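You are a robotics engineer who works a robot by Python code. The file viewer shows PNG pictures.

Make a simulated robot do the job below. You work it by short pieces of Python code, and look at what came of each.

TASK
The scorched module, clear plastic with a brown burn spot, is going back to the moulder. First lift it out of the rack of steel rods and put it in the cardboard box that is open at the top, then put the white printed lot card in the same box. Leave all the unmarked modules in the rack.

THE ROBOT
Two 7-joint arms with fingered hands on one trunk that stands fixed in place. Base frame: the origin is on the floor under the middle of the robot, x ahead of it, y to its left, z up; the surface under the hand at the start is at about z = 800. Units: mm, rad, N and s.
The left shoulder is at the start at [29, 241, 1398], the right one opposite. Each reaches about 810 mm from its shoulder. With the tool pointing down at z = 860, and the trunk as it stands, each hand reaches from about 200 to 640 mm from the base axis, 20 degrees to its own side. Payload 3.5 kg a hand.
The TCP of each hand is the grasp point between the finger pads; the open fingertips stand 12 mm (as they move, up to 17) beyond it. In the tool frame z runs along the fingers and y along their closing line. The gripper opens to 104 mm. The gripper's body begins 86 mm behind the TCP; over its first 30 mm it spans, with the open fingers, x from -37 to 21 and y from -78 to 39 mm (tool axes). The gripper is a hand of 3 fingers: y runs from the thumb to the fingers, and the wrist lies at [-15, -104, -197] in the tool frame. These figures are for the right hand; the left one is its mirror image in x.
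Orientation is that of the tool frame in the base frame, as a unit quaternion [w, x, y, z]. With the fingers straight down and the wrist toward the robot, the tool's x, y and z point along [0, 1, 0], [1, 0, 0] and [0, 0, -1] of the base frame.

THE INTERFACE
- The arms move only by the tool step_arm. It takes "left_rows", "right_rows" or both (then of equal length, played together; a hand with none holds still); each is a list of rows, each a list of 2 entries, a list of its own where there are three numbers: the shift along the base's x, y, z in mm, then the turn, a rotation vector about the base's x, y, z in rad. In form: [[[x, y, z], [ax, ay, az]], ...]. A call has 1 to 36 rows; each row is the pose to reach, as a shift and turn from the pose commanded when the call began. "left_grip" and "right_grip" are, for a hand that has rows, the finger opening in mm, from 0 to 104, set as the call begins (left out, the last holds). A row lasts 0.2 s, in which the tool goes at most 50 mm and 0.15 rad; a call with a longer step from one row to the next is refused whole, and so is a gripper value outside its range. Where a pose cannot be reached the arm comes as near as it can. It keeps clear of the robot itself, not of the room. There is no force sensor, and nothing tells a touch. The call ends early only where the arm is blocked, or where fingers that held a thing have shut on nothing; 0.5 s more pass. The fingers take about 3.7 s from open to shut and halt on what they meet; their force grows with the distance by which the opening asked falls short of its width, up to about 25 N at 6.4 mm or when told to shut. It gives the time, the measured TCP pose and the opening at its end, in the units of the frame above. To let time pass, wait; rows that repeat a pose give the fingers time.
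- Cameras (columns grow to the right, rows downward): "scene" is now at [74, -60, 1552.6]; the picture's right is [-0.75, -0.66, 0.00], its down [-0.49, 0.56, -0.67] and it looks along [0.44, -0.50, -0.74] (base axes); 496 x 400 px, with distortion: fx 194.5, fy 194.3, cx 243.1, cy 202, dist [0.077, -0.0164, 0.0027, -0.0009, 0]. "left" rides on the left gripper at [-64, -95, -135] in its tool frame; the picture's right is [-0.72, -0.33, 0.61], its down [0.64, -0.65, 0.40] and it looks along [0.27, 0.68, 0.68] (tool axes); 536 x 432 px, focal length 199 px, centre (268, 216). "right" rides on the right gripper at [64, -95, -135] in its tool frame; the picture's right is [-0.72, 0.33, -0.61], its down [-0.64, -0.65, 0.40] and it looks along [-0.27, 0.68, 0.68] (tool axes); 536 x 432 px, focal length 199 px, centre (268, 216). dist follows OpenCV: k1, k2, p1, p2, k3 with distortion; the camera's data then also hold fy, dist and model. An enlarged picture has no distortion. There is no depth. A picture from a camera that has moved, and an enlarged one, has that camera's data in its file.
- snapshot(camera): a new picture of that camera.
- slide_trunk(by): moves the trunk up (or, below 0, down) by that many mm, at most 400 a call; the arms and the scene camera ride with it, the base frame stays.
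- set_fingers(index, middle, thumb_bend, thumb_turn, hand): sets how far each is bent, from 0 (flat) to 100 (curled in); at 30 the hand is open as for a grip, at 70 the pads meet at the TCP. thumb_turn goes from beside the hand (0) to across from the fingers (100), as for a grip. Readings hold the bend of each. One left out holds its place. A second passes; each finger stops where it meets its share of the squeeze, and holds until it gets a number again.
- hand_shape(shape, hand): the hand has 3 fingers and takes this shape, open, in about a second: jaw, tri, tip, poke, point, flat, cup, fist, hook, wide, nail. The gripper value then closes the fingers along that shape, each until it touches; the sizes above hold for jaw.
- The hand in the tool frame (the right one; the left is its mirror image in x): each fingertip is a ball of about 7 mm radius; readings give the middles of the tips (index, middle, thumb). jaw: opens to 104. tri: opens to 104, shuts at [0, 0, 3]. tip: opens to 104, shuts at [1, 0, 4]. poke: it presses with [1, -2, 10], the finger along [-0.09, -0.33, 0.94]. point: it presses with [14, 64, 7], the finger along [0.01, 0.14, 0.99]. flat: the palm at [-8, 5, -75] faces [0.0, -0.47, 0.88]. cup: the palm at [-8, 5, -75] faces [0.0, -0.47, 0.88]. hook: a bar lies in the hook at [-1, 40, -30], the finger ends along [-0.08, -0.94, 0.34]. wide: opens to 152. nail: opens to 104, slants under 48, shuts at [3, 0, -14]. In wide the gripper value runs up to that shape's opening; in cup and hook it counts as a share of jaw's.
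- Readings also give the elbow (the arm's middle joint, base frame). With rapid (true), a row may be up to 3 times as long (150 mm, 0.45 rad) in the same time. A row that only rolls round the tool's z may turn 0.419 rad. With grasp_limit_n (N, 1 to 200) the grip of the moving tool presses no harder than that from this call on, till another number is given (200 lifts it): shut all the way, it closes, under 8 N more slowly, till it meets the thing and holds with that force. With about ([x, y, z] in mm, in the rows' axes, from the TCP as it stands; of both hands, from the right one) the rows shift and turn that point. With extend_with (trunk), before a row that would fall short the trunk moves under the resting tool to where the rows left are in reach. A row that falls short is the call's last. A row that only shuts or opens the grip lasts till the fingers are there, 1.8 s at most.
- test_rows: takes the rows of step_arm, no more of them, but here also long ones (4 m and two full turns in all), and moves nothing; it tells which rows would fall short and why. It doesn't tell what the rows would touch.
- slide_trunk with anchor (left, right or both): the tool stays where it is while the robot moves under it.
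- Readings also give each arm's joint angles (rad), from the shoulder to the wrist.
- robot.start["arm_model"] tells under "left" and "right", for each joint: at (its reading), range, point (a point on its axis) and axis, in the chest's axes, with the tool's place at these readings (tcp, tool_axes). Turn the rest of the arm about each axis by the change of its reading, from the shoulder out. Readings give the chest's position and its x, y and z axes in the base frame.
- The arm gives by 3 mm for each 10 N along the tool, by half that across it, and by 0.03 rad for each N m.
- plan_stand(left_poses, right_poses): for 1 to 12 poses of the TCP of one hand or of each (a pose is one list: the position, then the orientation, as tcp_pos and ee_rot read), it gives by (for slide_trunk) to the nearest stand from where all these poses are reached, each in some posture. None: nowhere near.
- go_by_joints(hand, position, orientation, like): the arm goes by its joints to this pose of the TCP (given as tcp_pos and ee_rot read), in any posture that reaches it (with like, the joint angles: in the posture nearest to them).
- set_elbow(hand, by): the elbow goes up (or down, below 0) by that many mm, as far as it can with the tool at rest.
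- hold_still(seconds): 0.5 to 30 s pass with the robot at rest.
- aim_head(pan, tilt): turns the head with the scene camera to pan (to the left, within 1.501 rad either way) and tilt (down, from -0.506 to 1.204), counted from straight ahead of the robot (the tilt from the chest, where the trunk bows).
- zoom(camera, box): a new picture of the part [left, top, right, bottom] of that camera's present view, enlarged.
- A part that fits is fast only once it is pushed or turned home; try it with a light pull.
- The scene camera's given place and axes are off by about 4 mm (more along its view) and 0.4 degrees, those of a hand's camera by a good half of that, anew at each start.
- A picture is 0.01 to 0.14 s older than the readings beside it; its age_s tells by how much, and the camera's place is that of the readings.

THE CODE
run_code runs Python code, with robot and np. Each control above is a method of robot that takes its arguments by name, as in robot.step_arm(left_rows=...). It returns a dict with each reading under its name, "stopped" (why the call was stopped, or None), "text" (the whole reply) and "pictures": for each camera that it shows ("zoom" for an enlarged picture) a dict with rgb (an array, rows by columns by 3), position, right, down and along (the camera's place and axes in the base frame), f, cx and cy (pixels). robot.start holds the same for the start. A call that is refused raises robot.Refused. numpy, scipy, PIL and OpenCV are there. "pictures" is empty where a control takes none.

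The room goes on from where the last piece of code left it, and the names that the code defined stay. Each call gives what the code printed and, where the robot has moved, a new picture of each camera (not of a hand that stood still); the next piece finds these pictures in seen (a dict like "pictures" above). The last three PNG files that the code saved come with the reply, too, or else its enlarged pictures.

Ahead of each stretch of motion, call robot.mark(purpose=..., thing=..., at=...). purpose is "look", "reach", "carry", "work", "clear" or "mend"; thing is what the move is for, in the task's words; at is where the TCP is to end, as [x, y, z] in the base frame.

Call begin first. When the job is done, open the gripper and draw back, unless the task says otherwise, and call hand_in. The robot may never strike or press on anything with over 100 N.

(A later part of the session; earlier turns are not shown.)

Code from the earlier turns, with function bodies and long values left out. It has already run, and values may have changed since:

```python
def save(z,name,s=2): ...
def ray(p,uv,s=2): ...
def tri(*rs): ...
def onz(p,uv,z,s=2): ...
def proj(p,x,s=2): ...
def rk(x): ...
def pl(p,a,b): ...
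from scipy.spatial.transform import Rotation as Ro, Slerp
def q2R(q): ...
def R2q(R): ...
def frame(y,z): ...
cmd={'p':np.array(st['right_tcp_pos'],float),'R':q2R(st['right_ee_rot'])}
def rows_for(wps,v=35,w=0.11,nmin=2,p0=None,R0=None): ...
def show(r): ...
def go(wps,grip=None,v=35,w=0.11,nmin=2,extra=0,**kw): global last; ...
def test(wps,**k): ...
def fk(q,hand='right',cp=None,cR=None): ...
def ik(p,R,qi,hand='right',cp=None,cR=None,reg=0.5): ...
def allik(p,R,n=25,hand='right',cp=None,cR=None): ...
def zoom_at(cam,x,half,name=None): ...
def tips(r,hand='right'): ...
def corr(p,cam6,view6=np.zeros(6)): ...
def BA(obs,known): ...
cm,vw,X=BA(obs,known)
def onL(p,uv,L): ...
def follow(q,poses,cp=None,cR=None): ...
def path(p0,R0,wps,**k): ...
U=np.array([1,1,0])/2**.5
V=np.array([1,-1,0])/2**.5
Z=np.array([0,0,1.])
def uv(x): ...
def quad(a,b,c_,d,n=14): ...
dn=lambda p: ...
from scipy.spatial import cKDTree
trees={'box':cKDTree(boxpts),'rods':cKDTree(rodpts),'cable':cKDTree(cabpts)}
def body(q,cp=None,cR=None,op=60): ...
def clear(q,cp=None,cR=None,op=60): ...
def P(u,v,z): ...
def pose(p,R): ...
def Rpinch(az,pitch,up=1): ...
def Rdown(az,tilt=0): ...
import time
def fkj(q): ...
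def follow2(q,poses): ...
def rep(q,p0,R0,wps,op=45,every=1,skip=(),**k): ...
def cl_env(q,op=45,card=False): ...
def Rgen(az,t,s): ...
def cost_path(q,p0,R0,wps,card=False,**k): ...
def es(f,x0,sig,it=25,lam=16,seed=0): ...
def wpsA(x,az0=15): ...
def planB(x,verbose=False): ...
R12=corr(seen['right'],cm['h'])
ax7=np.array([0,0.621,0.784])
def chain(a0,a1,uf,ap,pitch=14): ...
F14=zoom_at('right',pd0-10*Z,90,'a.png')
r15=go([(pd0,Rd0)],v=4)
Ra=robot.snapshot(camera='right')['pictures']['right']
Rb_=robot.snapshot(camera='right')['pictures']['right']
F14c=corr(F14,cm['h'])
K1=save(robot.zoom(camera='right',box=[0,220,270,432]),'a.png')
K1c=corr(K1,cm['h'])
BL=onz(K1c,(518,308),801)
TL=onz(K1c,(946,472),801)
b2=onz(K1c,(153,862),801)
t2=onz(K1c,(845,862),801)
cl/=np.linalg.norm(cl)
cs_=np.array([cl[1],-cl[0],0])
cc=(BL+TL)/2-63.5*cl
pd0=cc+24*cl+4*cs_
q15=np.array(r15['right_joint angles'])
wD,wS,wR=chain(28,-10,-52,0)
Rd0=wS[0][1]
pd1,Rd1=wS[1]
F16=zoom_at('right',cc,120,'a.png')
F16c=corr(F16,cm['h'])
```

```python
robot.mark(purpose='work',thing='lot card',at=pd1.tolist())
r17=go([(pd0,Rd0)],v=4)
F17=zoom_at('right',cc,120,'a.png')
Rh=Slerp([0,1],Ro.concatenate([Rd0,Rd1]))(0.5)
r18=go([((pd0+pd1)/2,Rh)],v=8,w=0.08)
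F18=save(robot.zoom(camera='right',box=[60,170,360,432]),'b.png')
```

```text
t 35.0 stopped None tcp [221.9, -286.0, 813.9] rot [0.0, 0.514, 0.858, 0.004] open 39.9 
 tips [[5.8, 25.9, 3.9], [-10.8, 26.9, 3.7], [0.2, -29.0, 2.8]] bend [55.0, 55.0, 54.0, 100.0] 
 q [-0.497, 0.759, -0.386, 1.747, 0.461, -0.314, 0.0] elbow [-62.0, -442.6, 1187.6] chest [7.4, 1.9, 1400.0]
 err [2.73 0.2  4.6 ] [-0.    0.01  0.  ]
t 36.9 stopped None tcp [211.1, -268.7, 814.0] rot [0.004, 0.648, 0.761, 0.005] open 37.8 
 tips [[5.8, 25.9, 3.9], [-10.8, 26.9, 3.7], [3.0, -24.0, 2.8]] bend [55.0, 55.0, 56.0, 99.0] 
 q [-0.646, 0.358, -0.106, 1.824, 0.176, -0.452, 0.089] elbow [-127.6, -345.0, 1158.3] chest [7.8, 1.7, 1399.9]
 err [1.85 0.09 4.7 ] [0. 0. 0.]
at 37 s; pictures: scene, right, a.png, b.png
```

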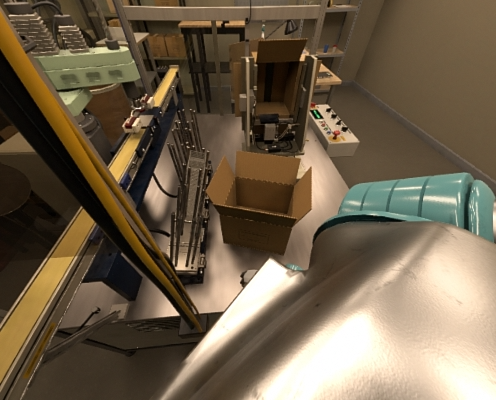

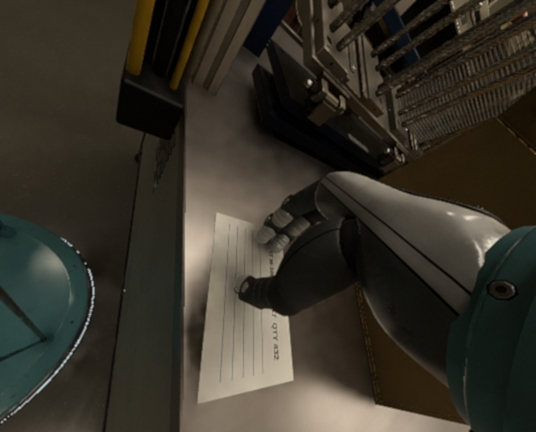

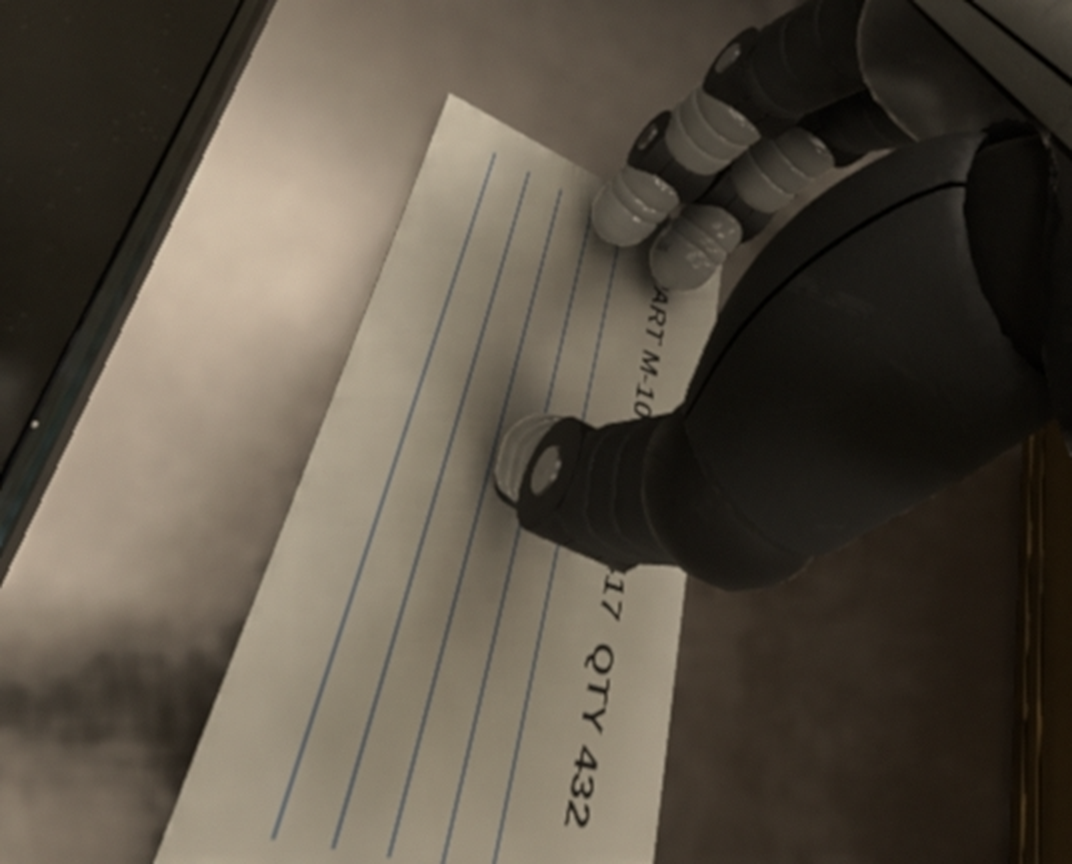

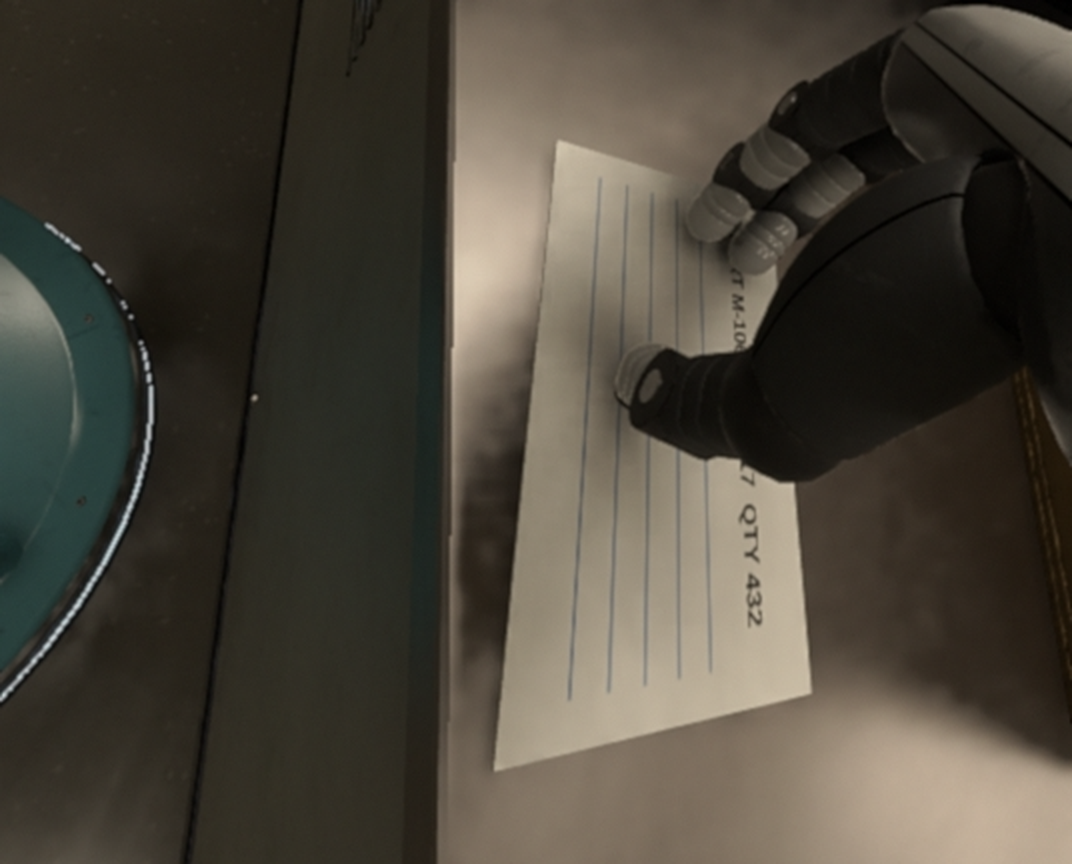

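```python
F18c=corr(F18,cm['h'])
def cardpose(BL,BR,TR):
    l=(BL-BR)/np.linalg.norm(BL-BR);ctr=(BL+TR)/2
    print('corners',uv(BL),uv(BR),uv(TR),'size',np.linalg.norm(BL-BR).round(1),np.linalg.norm(TR-BR).round(1),'centre',uv(ctr),'az',np.degrees(np.arctan2(l[1],l[0])).round(1));return ctr,l
for z in (801,803):
    ccn,cln=cardpose(*[onz(F18c,a,z) for a in [(558,140),(495,771),(812,693)]])
print('edge',uv(onz(F18c,(456,5),801)),uv(onz(F18c,(437,860),801)),uv(onz(F18c,(448,430),801)))
print([uv(t) for t in tips(r18)])
save(robot.zoom(camera='right',box=[160,340,270,430]),'a.png')
save(robot.zoom(camera='right',box=[200,200,320,320]),'b.png')
```

```text
corners [  6.05 308.58 801.  ] [-119.72  288.34  801.  ] [-131.85  363.91  801.  ] size 127.4 76.5 centre [-62.9  336.25 801.  ] az 35.9
corners [  4.91 307.55 803.  ] [-119.12  287.59  803.  ] [-131.08  362.12  803.  ] size 125.6 75.5 centre [-63.08 334.83 803.  ] az 35.9
edge [ 41.97 281.8  801.  ] [-127.42  278.85  801.  ] [-63.74 280.24 801.  ]
[array([-16.3 , 349.76, 810.43]), array([-25.2 , 363.8 , 810.64]), array([-58.4 , 322.81, 810.89])]
at 37 s; pictures: a.png, b.png
```

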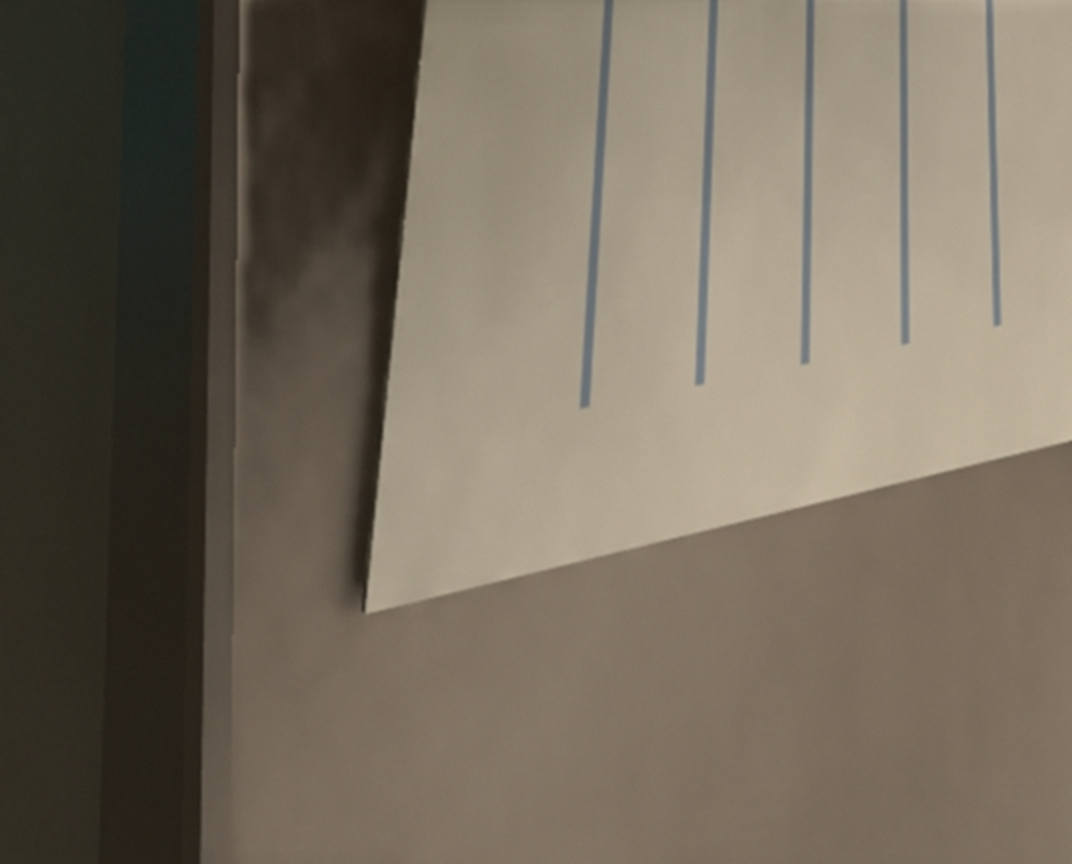

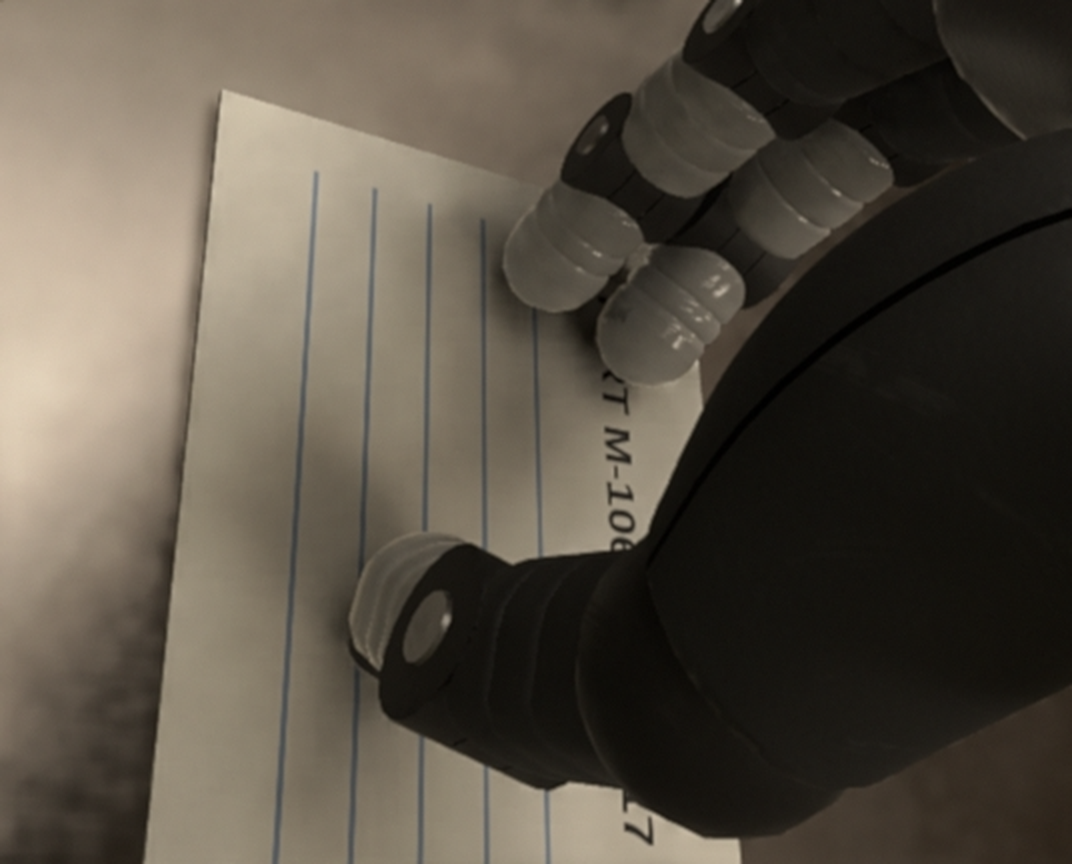

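```python
ft=np.array([-2.5,26.4,3.8])
fpos=cmd['p']+cmd['R'].apply(ft);print(uv(fpos))
Rt=Rdown(9,0.09)
f1_=fpos-4*V;f1_[2]=807.2
f2_=f1_-30*V+4*U
r19=go([(f1_-Rt.apply(ft),Rt),(f2_-Rt.apply(ft),Rt)],v=8,w=0.08)
F19=save(robot.zoom(camera='right',box=[60,170,360,432]),'b.png')
print([uv(t) for t in tips(r19)])
```

```text
[-22.17 355.6  805.9 ]
t 38.8 stopped None tcp [191.4, -243.7, 816.8] rot [-0.028, 0.649, 0.76, -0.031] open 37.9 
 tips [[5.8, 25.9, 3.9], [-10.8, 26.9, 3.7], [-0.2, -26.5, 3.1]] bend [55.0, 56.0, 56.0, 100.0] 
 q [-0.665, 0.286, -0.126, 1.895, 0.093, -0.611, 0.101] elbow [-134.3, -323.0, 1154.4] chest [7.7, 1.5, 1399.9]
 err [ 2.86 -1.86  3.44] [ 0.   -0.01  0.  ]
[array([-12.95, 317.94, 810.77]), array([-21.88, 331.96, 810.84]), array([-58.67, 292.15, 815.92])]
at 39 s; pictures: scene, right, b.png
```

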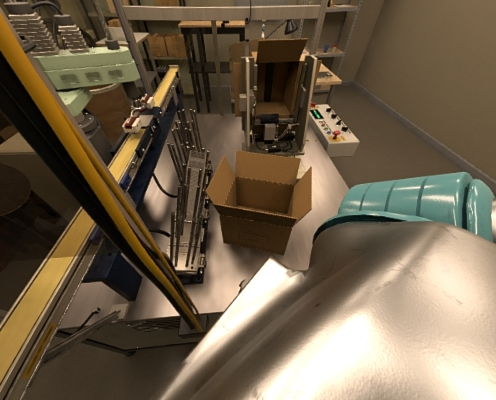

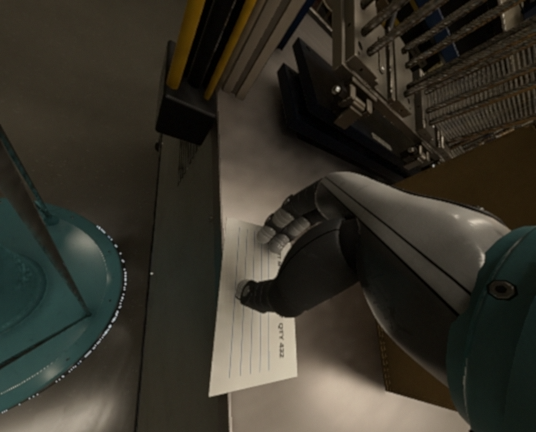

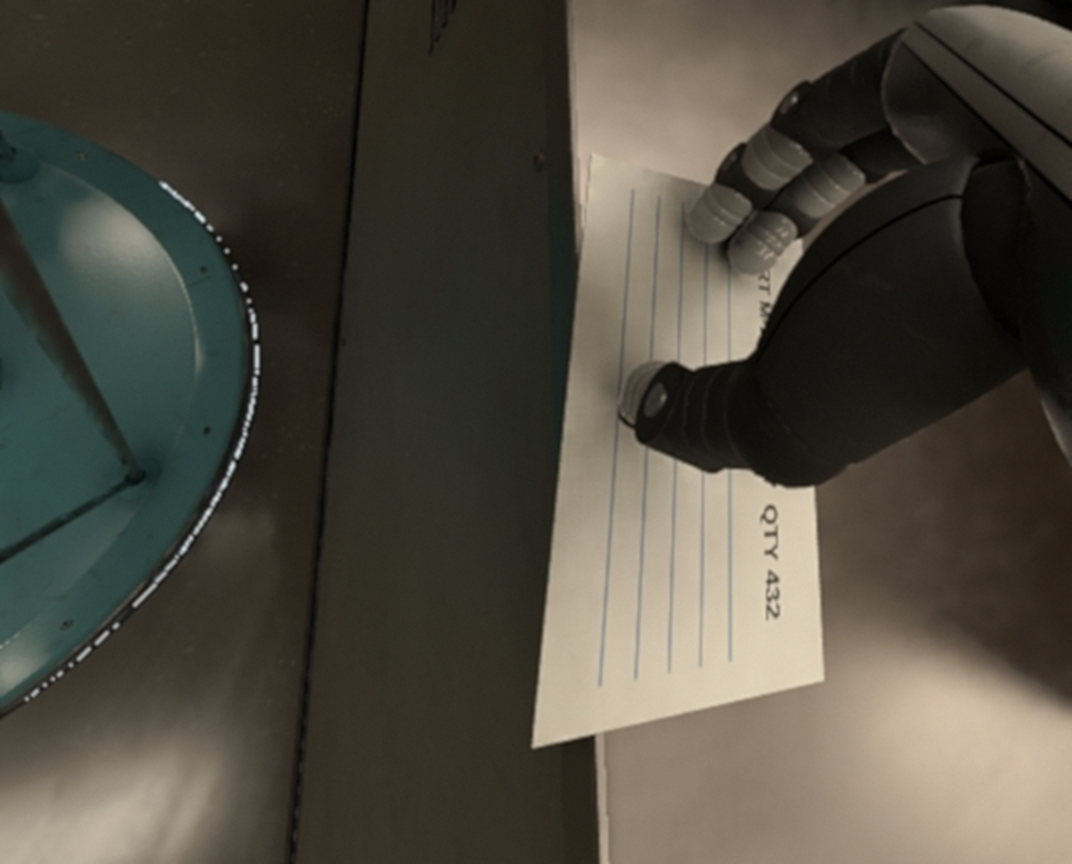

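```python
F19c=corr(F19,cm['h'])
ccn,cln=cardpose(*[onz(F19c,a,801.5) for a in [(591,154),(532,748),(825,680)]])
print('edge',[uv(onz(F19c,a,801)) for a in [(568,5),(579,250),(596,738),(600,860),(606,740)]])
save(robot.zoom(camera='right',box=[190,360,280,432]),'a.png')
save(robot.zoom(camera='right',box=[180,190,270,262]),'b.png')
```

```text
corners [  5.25 285.08 801.5 ] [-120.75  266.29  801.5 ] [-132.16  342.68  801.5 ] size 127.4 77.2 centre [-63.45 313.88 801.5 ] az 36.5
edge [array([ 52.88, 280.3 , 801.  ]), array([-21.95, 280.55, 801.  ]), array([-123.73,  279.83,  801.  ]), array([-142.73,  279.64,  801.  ]), array([-124.77,  282.01,  801.  ])]
at 39 s; pictures: a.png, b.png
```

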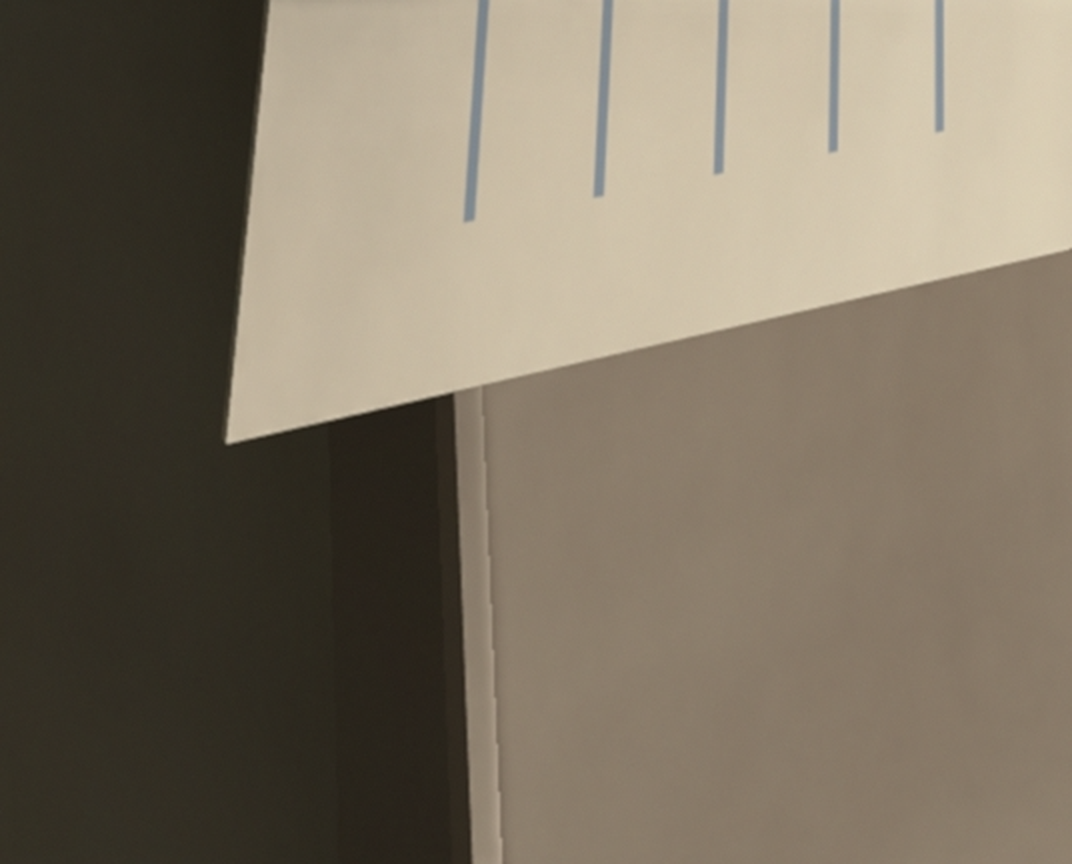

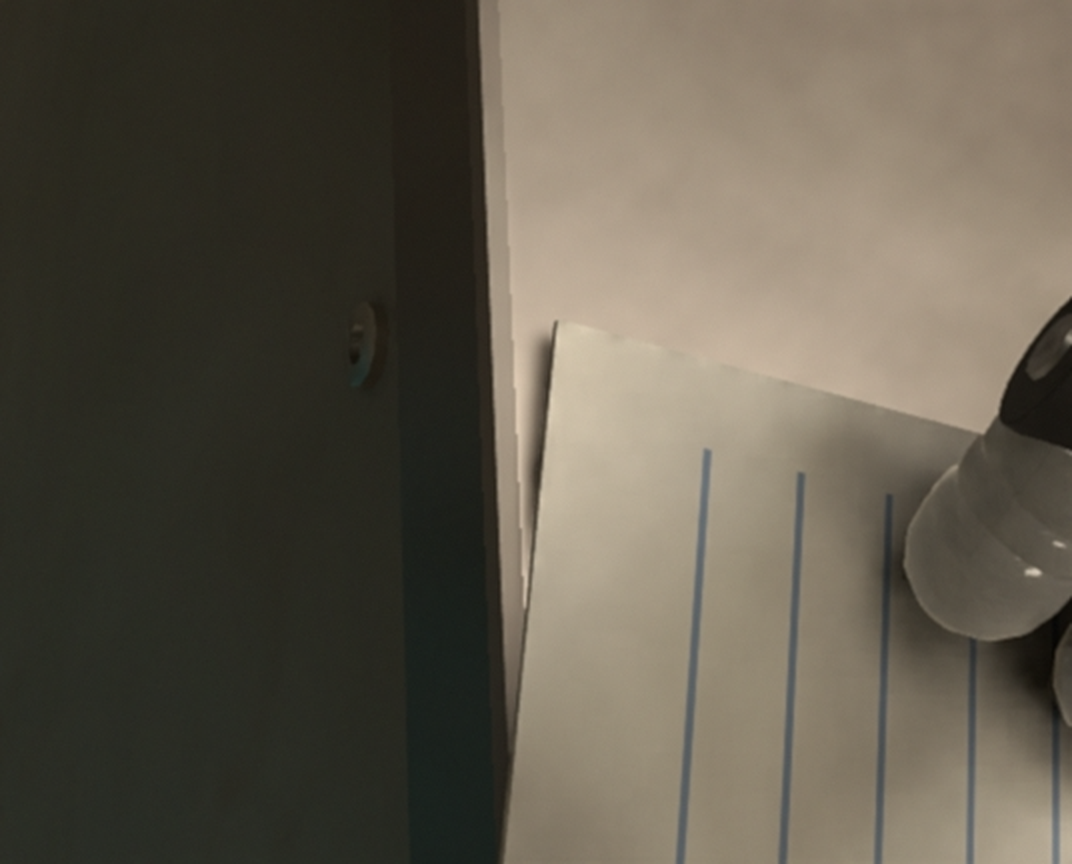

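```python
r20=go([(cmd['p']-22.5*V+1.3*Z,Rt)],v=7)
F20=save(robot.zoom(camera='right',box=[60,170,360,432]),'b.png')
print([uv(t) for t in tips(r20)])
```

```text
t 40.3 stopped None tcp [174.4, -226.6, 815.8] rot [-0.028, 0.649, 0.76, -0.031] open 36.5 
 tips [[6.0, 26.3, 4.8], [-10.8, 26.9, 3.7], [-0.2, -26.5, 3.1]] bend [55.0, 56.0, 56.0, 100.0] 
 q [-0.71, 0.234, -0.134, 1.915, 0.033, -0.595, 0.099] elbow [-145.6, -307.4, 1160.5] chest [7.9, 1.4, 1399.9]
 err [ 1.77 -0.67  1.14] [ 0.   -0.01  0.  ]
[array([-12.5 , 293.85, 808.84]), array([-21.81, 307.85, 809.84]), array([-58.6 , 268.04, 814.92])]
at 40 s; pictures: scene, right, b.png
```

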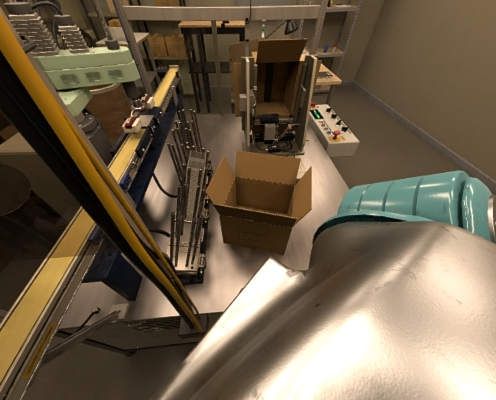

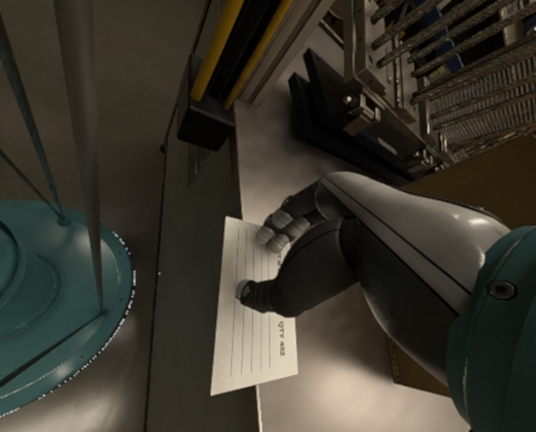

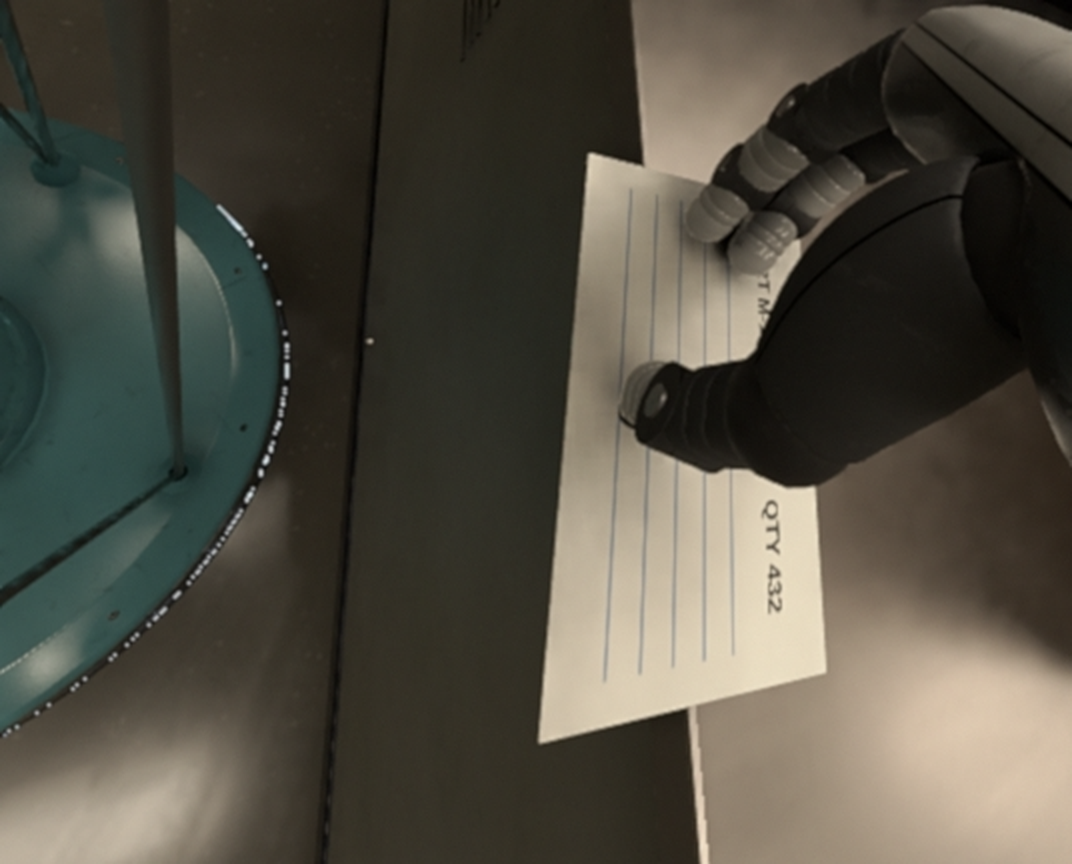

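```python
F20c=corr(F20,cm['h'])
cBL,cBR,cTR=[onz(F20c,a,801) for a in [(588,153),(539,743),(827,672)]]
ccn,cln=cardpose(cBL,cBR,cTR);csn=np.array([cln[1],-cln[0],0])
print('edge',[uv(onz(F20c,a,801)) for a in [(630,5),(643,160),(688,710),(700,860),(697,710)]])
foot,e=tri(ray(F20c,(178,470)),ray(R12,(104,336),1));print('stay foot',foot,e)
d=np.cross(pl(F20c,(178,470),(137,5)),pl(F19c,(136,474),(0,222)));d/=d[2];print([ (foot+d*(z-foot[2])).round() for z in (600,800,900)])
pp=cBR+24*cln+15*csn;print(uv(pp),np.degrees(np.arctan2(*(ccn-pp)[[1,0]])))
q20=np.array(r20['right_joint angles'])
for ap in (-10,):
    Rp=Rpinch(ap,12,-1);zp=Rp.apply([0,0,1]);zh=np.array([zp[0],zp[1],0]);zh/=np.linalg.norm(zh)
    pt=pp-3.5*zp
    wR=[(cmd['p']+Z*25,Rt),(P(-55,265,865),Rt*Ro.from_rotvec(-ax7*1.05)),(P(-90,218,850),Rp*Ro.from_rotvec(ax7*1.05)),(pt-48*zh,Rp)]
    print(robot.test_rows(right_rows=rows_for(wR+[(pt,Rp)],w=0.135))['text'])
    qp=rep(q20,cmd['p'],cmd['R'],wR+[(pt,Rp)],every=3,w=0.135)
    ct=cKDTree([cBR+a*cln+b*csn for a in np.arange(0,128,3) for b in np.arange(0,77,3)])
    print([int(ct.query(p+R.apply([[6,30,4],[-11,30,4],[0,-30,3],[8,50,-35],[-14,50,-35]]))[0].min()-8) for p,R in path(cmd['p'],cmd['R'],wR+[(pt,Rp)],w=0.135)])
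```

```text
corners [  6.24 261.48 801.  ] [-120.99  244.6   801.  ] [-131.5   321.33  801.  ] size 128.3 77.5 centre [-62.63 291.41 801.  ] az 37.4
edge [array([ 60.07, 278.9 , 801.  ]), array([  6.16, 279.  , 801.  ]), array([-126.37,  278.94,  801.  ]), array([-152.12,  278.86,  801.  ]), array([-127.09,  281.28,  801.  ])]
stay foot [  78.59 -160.87  262.58] [2.9, 2.9]
[array([ 102., -140.,  600.]), array([ 115., -128.,  800.]), array([ 122., -122.,  900.])]
[-99.17 262.63 801.  ] 6.773833553696662
every row is in reach
right fingertips at the last pose, as now bent (base frame): [[111.0, -261.0, 775.0], [113.0, -244.0, 776.0], [121.0, -257.0, 828.0]]
0 [-38. 282. 831.] [-0.73  0.24 -0.13  1.98  0.03 -0.64  0.1 ] 0.0 [-153. -307. 1165.] [(8, 'fing', 'table'), (26, 'thumb', 'table')]
3 [-40. 280. 854.] [-0.75  0.31 -0.21  2.09 -0.1  -0.72 -0.03] 0.0 [-155. -327. 1173.] [(31, 'fing', 'table'), (46, 'thumb', 'table')]
6 [-47. 273. 863.] [-0.77  0.39 -0.33  2.13 -0.26 -0.75 -0.21] 0.0 [-153. -347. 1181.] [(39, 'fing', 'table'), (57, 'thumb', 'table')]
9 [-57. 263. 865.] [-0.78  0.45 -0.45  2.12 -0.46 -0.77 -0.38] 0.1 [-153. -359. 1187.] [(41, 'fing', 'table'), (63, 'thumb', 'table')]
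12 [-75. 238. 859.] [-0.84  0.37 -0.55  2.01 -0.87 -0.78 -0.47] 0.2 [-174. -334. 1193.] [(49, 'fing', 'table'), (71, 'thumb', 'table')]
15 [-91. 217. 849.] [-0.85  0.32 -0.63  1.81 -1.26 -0.8  -0.49] 0.1 [-181. -318. 1193.] [(60, 'fing', 'table'), (78, 'thumb', 'table')]
18 [-105.  212.  829.] [-0.81  0.35 -0.69  1.65 -1.38 -0.81 -0.66] 0.0 [-171. -327. 1187.] [(62, 'fing', 'table'), (69, 'thumb', 'table')]
21 [-121.  216.  807.] [-0.76  0.39 -0.73  1.49 -1.48 -0.81 -0.84] 0.0 [-158. -336. 1180.] [(57, 'thumb', 'table'), (58, 'fing', 'table')]
24 [-111.  246.  802.] [-0.71  0.43 -0.71  1.49 -1.42 -0.76 -1.08] 0.1 [-145. -349. 1175.] [(25, 'fing', 'table'), (32, 'thumb', 'table')]
25 [-101.  260.  802.] [-0.69  0.44 -0.69  1.51 -1.37 -0.74 -1.13] 0.0 [-139. -351. 1171.] [(11, 'fing', 'table'), (24, 'thumb', 'table')]
[15, 27, 32, 36, 39, 41, 42, 42, 41, 39, 37, 35, 35, 36, 37, 37, 36, 34, 32, 31, 31, 30, 27, 24, 21, 21]
at 40 s; pictures: scene
```

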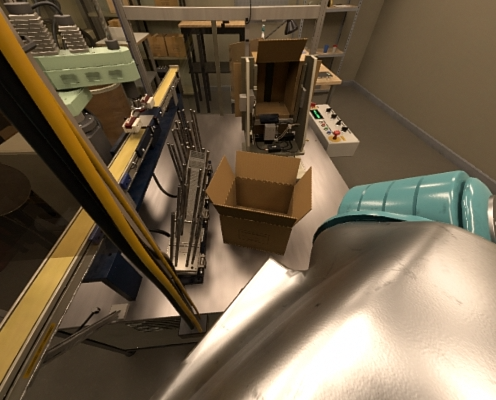

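```python
n1=pl(F20c,(178,470),(137,5));n2=np.cross(ray(R12,(104,336),1)[1],ray(R12,(18,197),1)[1]);n2/=np.linalg.norm(n2)
def stay_at(z):
    M=np.array([n1[:2],n2[:2]]);b=np.array([n1@F20c['position']-n1[2]*z,n2@R12['position']-n2[2]*z]);return np.r_[np.linalg.solve(M,b),z]
print([stay_at(z).round() for z in (100,260,600,800,900,1000)],[proj(R12,stay_at(z),1).round() for z in (100,260,600,800,900,1000)])
trees['stay']=cKDTree([stay_at(z) for z in np.arange(200,1000,5)])
qp=rep(q20,cmd['p'],cmd['R'],wR+[(pt,Rp)],every=2,w=0.135)
print(clear(q20))
```

```text
[array([  71., -164.,  100.]), array([  80., -156.,  260.]), array([ 101., -139.,  600.]), array([ 113., -129.,  800.]), array([ 119., -125.,  900.]), array([ 125., -120., 1000.])] [array([108., 342.]), array([104., 335.]), array([ 88., 311.]), array([ 72., 283.]), array([ 58., 262.]), array([ 37., 228.])]
0 [-38. 282. 831.] [-0.73  0.24 -0.13  1.98  0.03 -0.64  0.1 ] 0.0 [-153. -307. 1165.] [(8, 'fing', 'table'), (26, 'thumb', 'table')]
2 [-38. 281. 849.] [-0.75  0.28 -0.18  2.06 -0.05 -0.7   0.02] 0.0 [-155. -319. 1171.] [(27, 'fing', 'table'), (41, 'thumb', 'table')]
4 [-42. 278. 858.] [-0.76  0.34 -0.25  2.11 -0.15 -0.74 -0.09] 0.0 [-154. -334. 1175.] [(35, 'fing', 'table'), (50, 'thumb', 'table')]
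6 [-47. 273. 863.] [-0.77  0.39 -0.33  2.13 -0.26 -0.75 -0.21] 0.0 [-153. -347. 1181.] [(39, 'fing', 'table'), (46, 'palm', 'stay')]
8 [-53. 267. 865.] [-0.77  0.44 -0.41  2.13 -0.38 -0.76 -0.32] 0.0 [-152. -359. 1186.] [(27, 'palm', 'stay'), (40, 'fing', 'table')]
10 [-62. 257. 864.] [-0.79  0.42 -0.48  2.09 -0.59 -0.78 -0.43] 0.1 [-159. -351. 1188.] [(7, 'palm', 'stay'), (25, 'fing', 'stay')]
12 [-75. 238. 859.] [-0.84  0.37 -0.55  2.01 -0.87 -0.78 -0.47] 0.2 [-174. -334. 1193.] [(5, 'palm', 'stay'), (10, 'fing', 'stay')]
14 [-87. 222. 853.] [-0.86  0.32 -0.6   1.88 -1.16 -0.79 -0.48] 0.2 [-181. -320. 1195.] [(28, 'fing', 'stay'), (28, 'palm', 'stay')]
16 [-95. 215. 844.] [-0.84  0.33 -0.65  1.77 -1.3  -0.81 -0.55] 0.0 [-178. -321. 1192.] [(48, 'fing', 'stay'), (50, 'palm', 'stay')]
18 [-105.  212.  829.] [-0.81  0.35 -0.69  1.65 -1.38 -0.81 -0.66] 0.0 [-171. -327. 1187.] [(62, 'fing', 'table'), (67, 'fing', 'stay')]
20 [-116.  214.  813.] [-0.77  0.37 -0.72  1.54 -1.45 -0.81 -0.77] 0.0 [-162. -333. 1181.] [(60, 'fing', 'table'), (60, 'thumb', 'table')]
22 [-126.  218.  803.] [-0.75  0.4  -0.74  1.46 -1.5  -0.81 -0.91] 0.0 [-155. -341. 1179.] [(54, 'fing', 'table'), (54, 'thumb', 'table')]
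24 [-111.  246.  802.] [-0.71  0.43 -0.71  1.49 -1.42 -0.76 -1.08] 0.1 [-145. -349. 1175.] [(25, 'fing', 'table'), (32, 'thumb', 'table')]
25 [-101.  260.  802.] [-0.69  0.44 -0.69  1.51 -1.37 -0.74 -1.13] 0.0 [-139. -351. 1171.] [(11, 'fing', 'table'), (24, 'thumb', 'table')]
[(-6, 'fing', 'table'), (17, 'thumb', 'table'), (38, 'cam', 'stay')]
at 40 s; pictures: none, as the robot has not moved
```

```python
Rp=Rpinch(-8,14,-1);zp=Rp.apply([0,0,1]);zh=np.array([zp[0],zp[1],0]);zh/=np.linalg.norm(zh)
pt=pp-3.5*zp
wR=[(cmd['p']+Z*25,Rt),(P(-82,272,868),Rt*Ro.from_rotvec(-ax7*1.05)),(P(-118,232,852),Rp*Ro.from_rotvec(ax7*1.05)),(pt-42*zh,Rp)]
t=robot.test_rows(right_rows=rows_for(wR+[(pt,Rp)],w=0.135))['text'];print(t)
ps=path(cmd['p'],cmd['R'],wR,w=0.135);o=follow2(q20,ps)
cmin=[clear(q,op=45)[0] for q,e in o];print(cmin)
cc_=[int(ct.query(p+R.apply([[6,30,4],[-11,30,4],[0,-30,3],[8,50,-35],[-14,50,-35]]))[0].min()-8) for p,R in ps];print(cc_)
if 'short' not in t and min(cmin[2:])[0]>20 and min(cc_[1:])>15:
    robot.mark(purpose='reach',thing='lot card',at=pt.tolist())
    r21=go(wR,w=0.135)
    F21=zoom_at('right',pp,130,'a.png')
```

```text
every row is in reach
right fingertips at the last pose, as now bent (base frame): [[110.0, -261.0, 775.0], [111.0, -244.0, 776.0], [122.0, -257.0, 827.0]]
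[(8, 'fing', 'table'), (21, 'fing', 'table'), (27, 'fing', 'table'), (33, 'fing', 'table'), (37, 'fing', 'table'), (40, 'fing', 'table'), (41, 'fing', 'table'), (42, 'fing', 'table'), (42, 'fing', 'table'), (37, 'palm', 'stay'), (32, 'palm', 'stay'), (31, 'palm', 'stay'), (35, 'palm', 'stay'), (43, 'palm', 'stay'), (49, 'fing', 'table'), (49, 'fing', 'table'), (49, 'fing', 'table'), (49, 'fing', 'table'), (49, 'fing', 'table'), (48, 'fing', 'table'), (49, 'fing', 'table'), (48, 'fing', 'table'), (47, 'fing', 'table'), (46, 'fing', 'table'), (46, 'fing', 'table')]
[15, 27, 33, 38, 41, 43, 45, 45, 44, 43, 40, 36, 32, 30, 28, 25, 22, 19, 17, 15, 15, 17, 21, 25, 22]
at 40 s; pictures: scene
```

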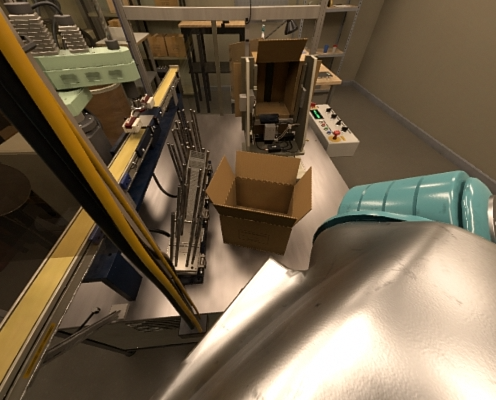

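```python
wR=[(cmd['p']+Z*25,Rt),(P(-82,272,868),Rt*Ro.from_rotvec(-ax7*1.05)),(P(-121,224,854),Rp*Ro.from_rotvec(ax7*1.05)),(pt-47*zh,Rp)]
t=robot.test_rows(right_rows=rows_for(wR+[(pt,Rp)],w=0.135))['text'];print(t)
ps=path(cmd['p'],cmd['R'],wR,w=0.135);o=follow2(q20,ps)
cmin=[clear(q,op=45)[0] for q,e in o];print(min(cmin[2:]))
cc_=[int(ct.query(p+R.apply([[6,30,4],[-11,30,4],[0,-30,3],[8,50,-35],[-14,50,-35]]))[0].min()-8) for p,R in ps];print(cc_)
if 'short' not in t and min(cmin[2:])[0]>20 and min(cc_[1:])>15:
    robot.mark(purpose='reach',thing='lot card',at=pt.tolist())
    r21=go(wR,w=0.135)
    F21=zoom_at('right',pp,130,'a.png')
```

```text
every row is in reach
right fingertips at the last pose, as now bent (base frame): [[110.0, -261.0, 775.0], [111.0, -244.0, 776.0], [122.0, -257.0, 827.0]]
(27, 'fing', 'table')
[15, 27, 33, 38, 41, 43, 45, 45, 44, 43, 40, 36, 34, 34, 34, 32, 29, 26, 24, 22, 21, 22, 25, 27, 24]
t 45.8 stopped None tcp [66.7, -248.1, 801.7] rot [0.404, -0.518, 0.593, -0.466] open 38.4 
 tips [[6.0, 25.6, 4.0], [-10.8, 26.9, 3.7], [-0.2, -26.5, 3.1]] bend [56.0, 56.0, 56.0, 100.0] 
 q [-0.792, 0.401, -0.651, 1.484, -1.511, -0.702, -1.058] elbow [-161.3, -342.9, 1187.2] chest [7.9, 1.3, 1400.5]
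 err [ 1.03  0.72 -0.15] [-0. -0.  0.]
at 46 s; pictures: scene, right, a.png
```

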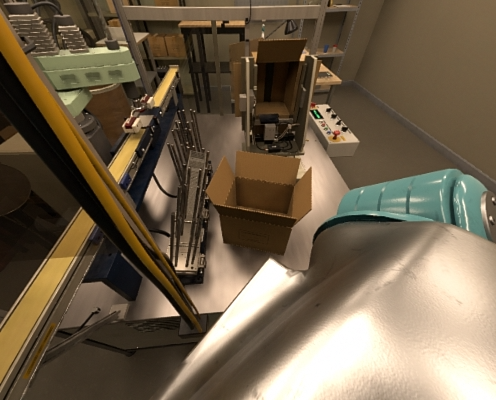

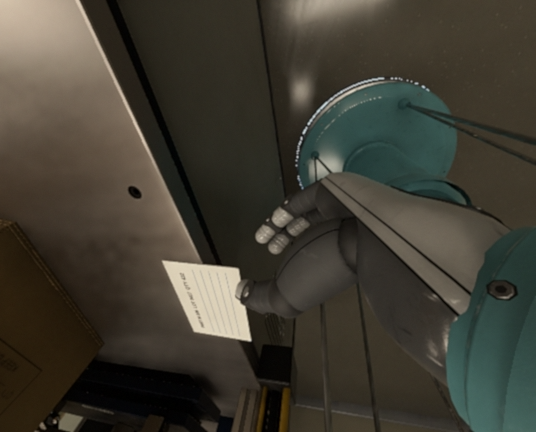

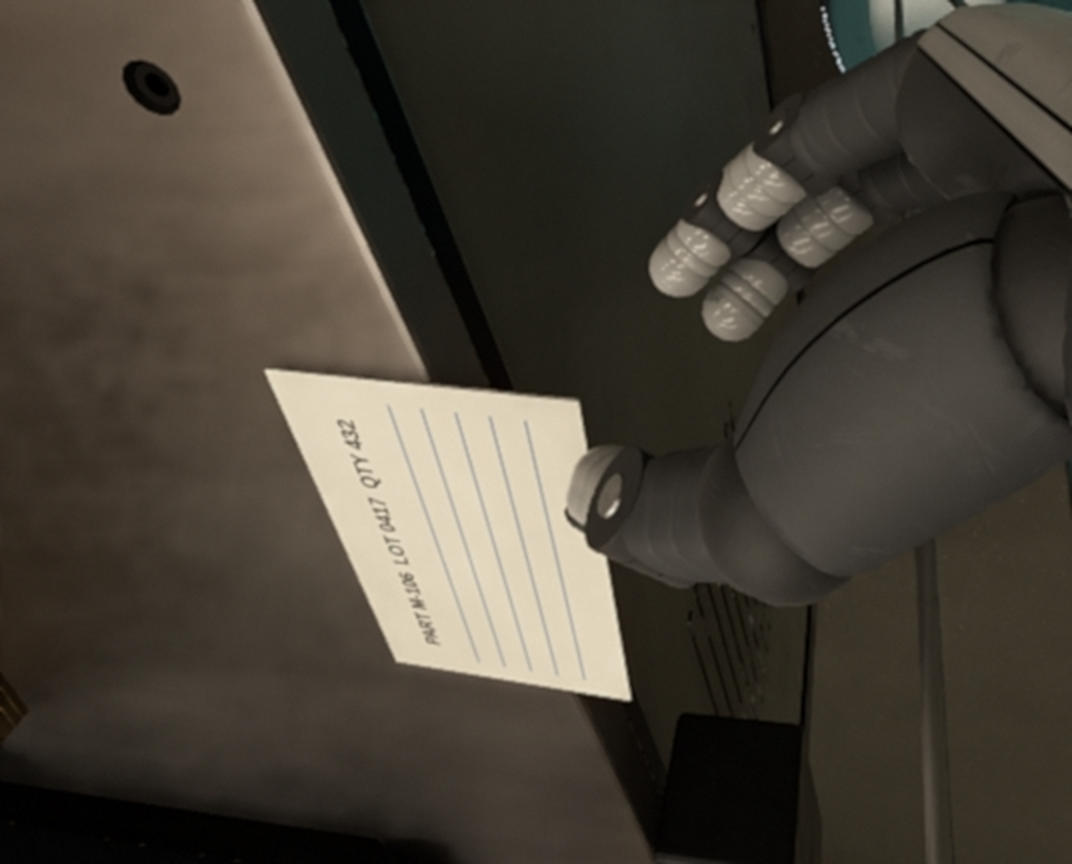

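```python
F21c=corr(F21,cm['h'])
a21=[(631,702),(579,400),(264,369)]
for a,b in zip(a21,[(588,153),(539,743),(827,672)]):
    x,e=tri(ray(F21c,a),ray(F20c,b));print(uv(x),e)
for z in (800,801.5,803):
    c3=[onz(F21c,a,z) for a in a21];cardpose(*c3);print('edge',[uv(onz(F21c,a,z-2)) for a in [(253,2),(430,378),(655,858)]])
print([uv(pt+Rp.apply(k)) for k in ([6,26,4],[-11,26,4],[6,7,4],[-11,7,4],[0,-8,3])])
```

```text
[  4.43 259.46 805.12] [0.0, 0.0]
[-119.89  243.47  803.97] [0.0, 0.0]
[-129.83  317.95  804.56] [0.2, 0.2]
corners [ 15.39 263.18 800.  ] [-115.68  245.79  800.  ] [-125.48  323.2   800.  ] size 132.2 78.0 centre [-55.04 293.19 800.  ] az 37.4
edge [array([-211.25,  282.15,  798.  ]), array([-120.46,  281.94,  798.  ]), array([139.71, 281.78, 798.  ])]
corners [ 12.17 262.08 801.5 ] [-117.28  244.9   801.5 ] [-126.95  321.35  801.5 ] size 130.6 77.1 centre [-57.39 291.71 801.5 ] az 37.4
edge [array([-211.65,  280.83,  799.5 ]), array([-121.96,  280.63,  799.5 ]), array([135.02, 280.47, 799.5 ])]
corners [  8.95 260.98 803.  ] [-118.87  244.01  803.  ] [-128.42  319.5   803.  ] size 128.9 76.1 centre [-59.73 290.24 803.  ] az 37.4
edge [array([-212.05,  279.51,  801.  ]), array([-123.47,  279.32,  801.  ]), array([130.33, 279.16, 801.  ])]
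[array([-107.46,  261.6 ,  775.65]), array([-93.88, 251.37, 775.65]), array([-104.69,  265.27,  794.09]), array([-91.11, 255.04, 794.09]), array([-98.3 , 263.78, 808.88])]
at 46 s; pictures: none, as the robot has not moved
```

```python
Rp=Rpinch(-12,9,-1);zp=Rp.apply([0,0,1])
pp=P(-97.5,262.6,803);pt=pp-3.5*zp
print([uv(pt+Rp.apply(k)) for k in ([6,7,4],[-11,7,4],[0,-8,3])])
t=robot.test_rows(right_rows=rows_for([(pt,Rp)],v=14))['text'];print(t)
if 'short' not in t:
    r22=go([(pt,Rp)],grip=24,v=14)
    print([uv(k) for k in tips(r22)])
    F22=zoom_at('right',pp,100,'a.png')
    if not r22['stopped'] and np.linalg.norm(np.array(r22['right_tcp_pos'])-pt)<3.5:
        r23=robot.step_arm(right_rows=[[[0,0,0],[0,0,0]]]*2,right_grip=0,grasp_limit_n=8);show(r23);last=r23
        F23=zoom_at('right',pp,100,'b.png')
```

```text
[array([-102.86,  265.36,  796.01]), array([-88.6 , 256.1 , 796.01]), array([-97.09, 263.24, 810.98])]
every row is in reach
right fingertips at the last pose, as now bent (base frame): [[112.0, -260.0, 777.0], [116.0, -243.0, 777.0], [120.0, -256.0, 830.0]]
t 47.3 stopped None tcp [113.1, -253.7, 803.4] rot [0.408, -0.478, 0.591, -0.506] open 22.0 
 tips [[6.3, 19.4, 4.2], [-10.7, 18.7, 4.1], [-0.2, -19.0, 2.6]] bend [61.0, 61.0, 62.0, 100.0] 
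 q [-0.71, 0.354, -0.623, 1.457, -1.515, -0.73, -1.042] elbow [-146.9, -331.4, 1169.9] chest [8.0, 1.2, 1400.5]
 err [-0.26  0.21 -0.15] [-0. -0. -0.]
[array([-104.12,  263.76,  783.59]), array([-89.83, 254.54, 784.27]), array([-96.23, 263.88, 821.77])]
t 48.8 stopped None tcp [112.8, -253.5, 803.5] rot [0.408, -0.478, 0.591, -0.506] open 0.1 
 tips [[5.9, 4.6, 3.6], [-10.9, 5.1, 4.4], [0.1, -7.8, 3.1]] bend [70.0, 70.0, 70.0, 100.0] 
 q [-0.71, 0.356, -0.623, 1.457, -1.515, -0.73, -1.042] elbow [-146.5, -326.1, 1166.6] chest [7.9, 1.3, 1400.5]
at 49 s; pictures: scene, right, a.png, b.png
```

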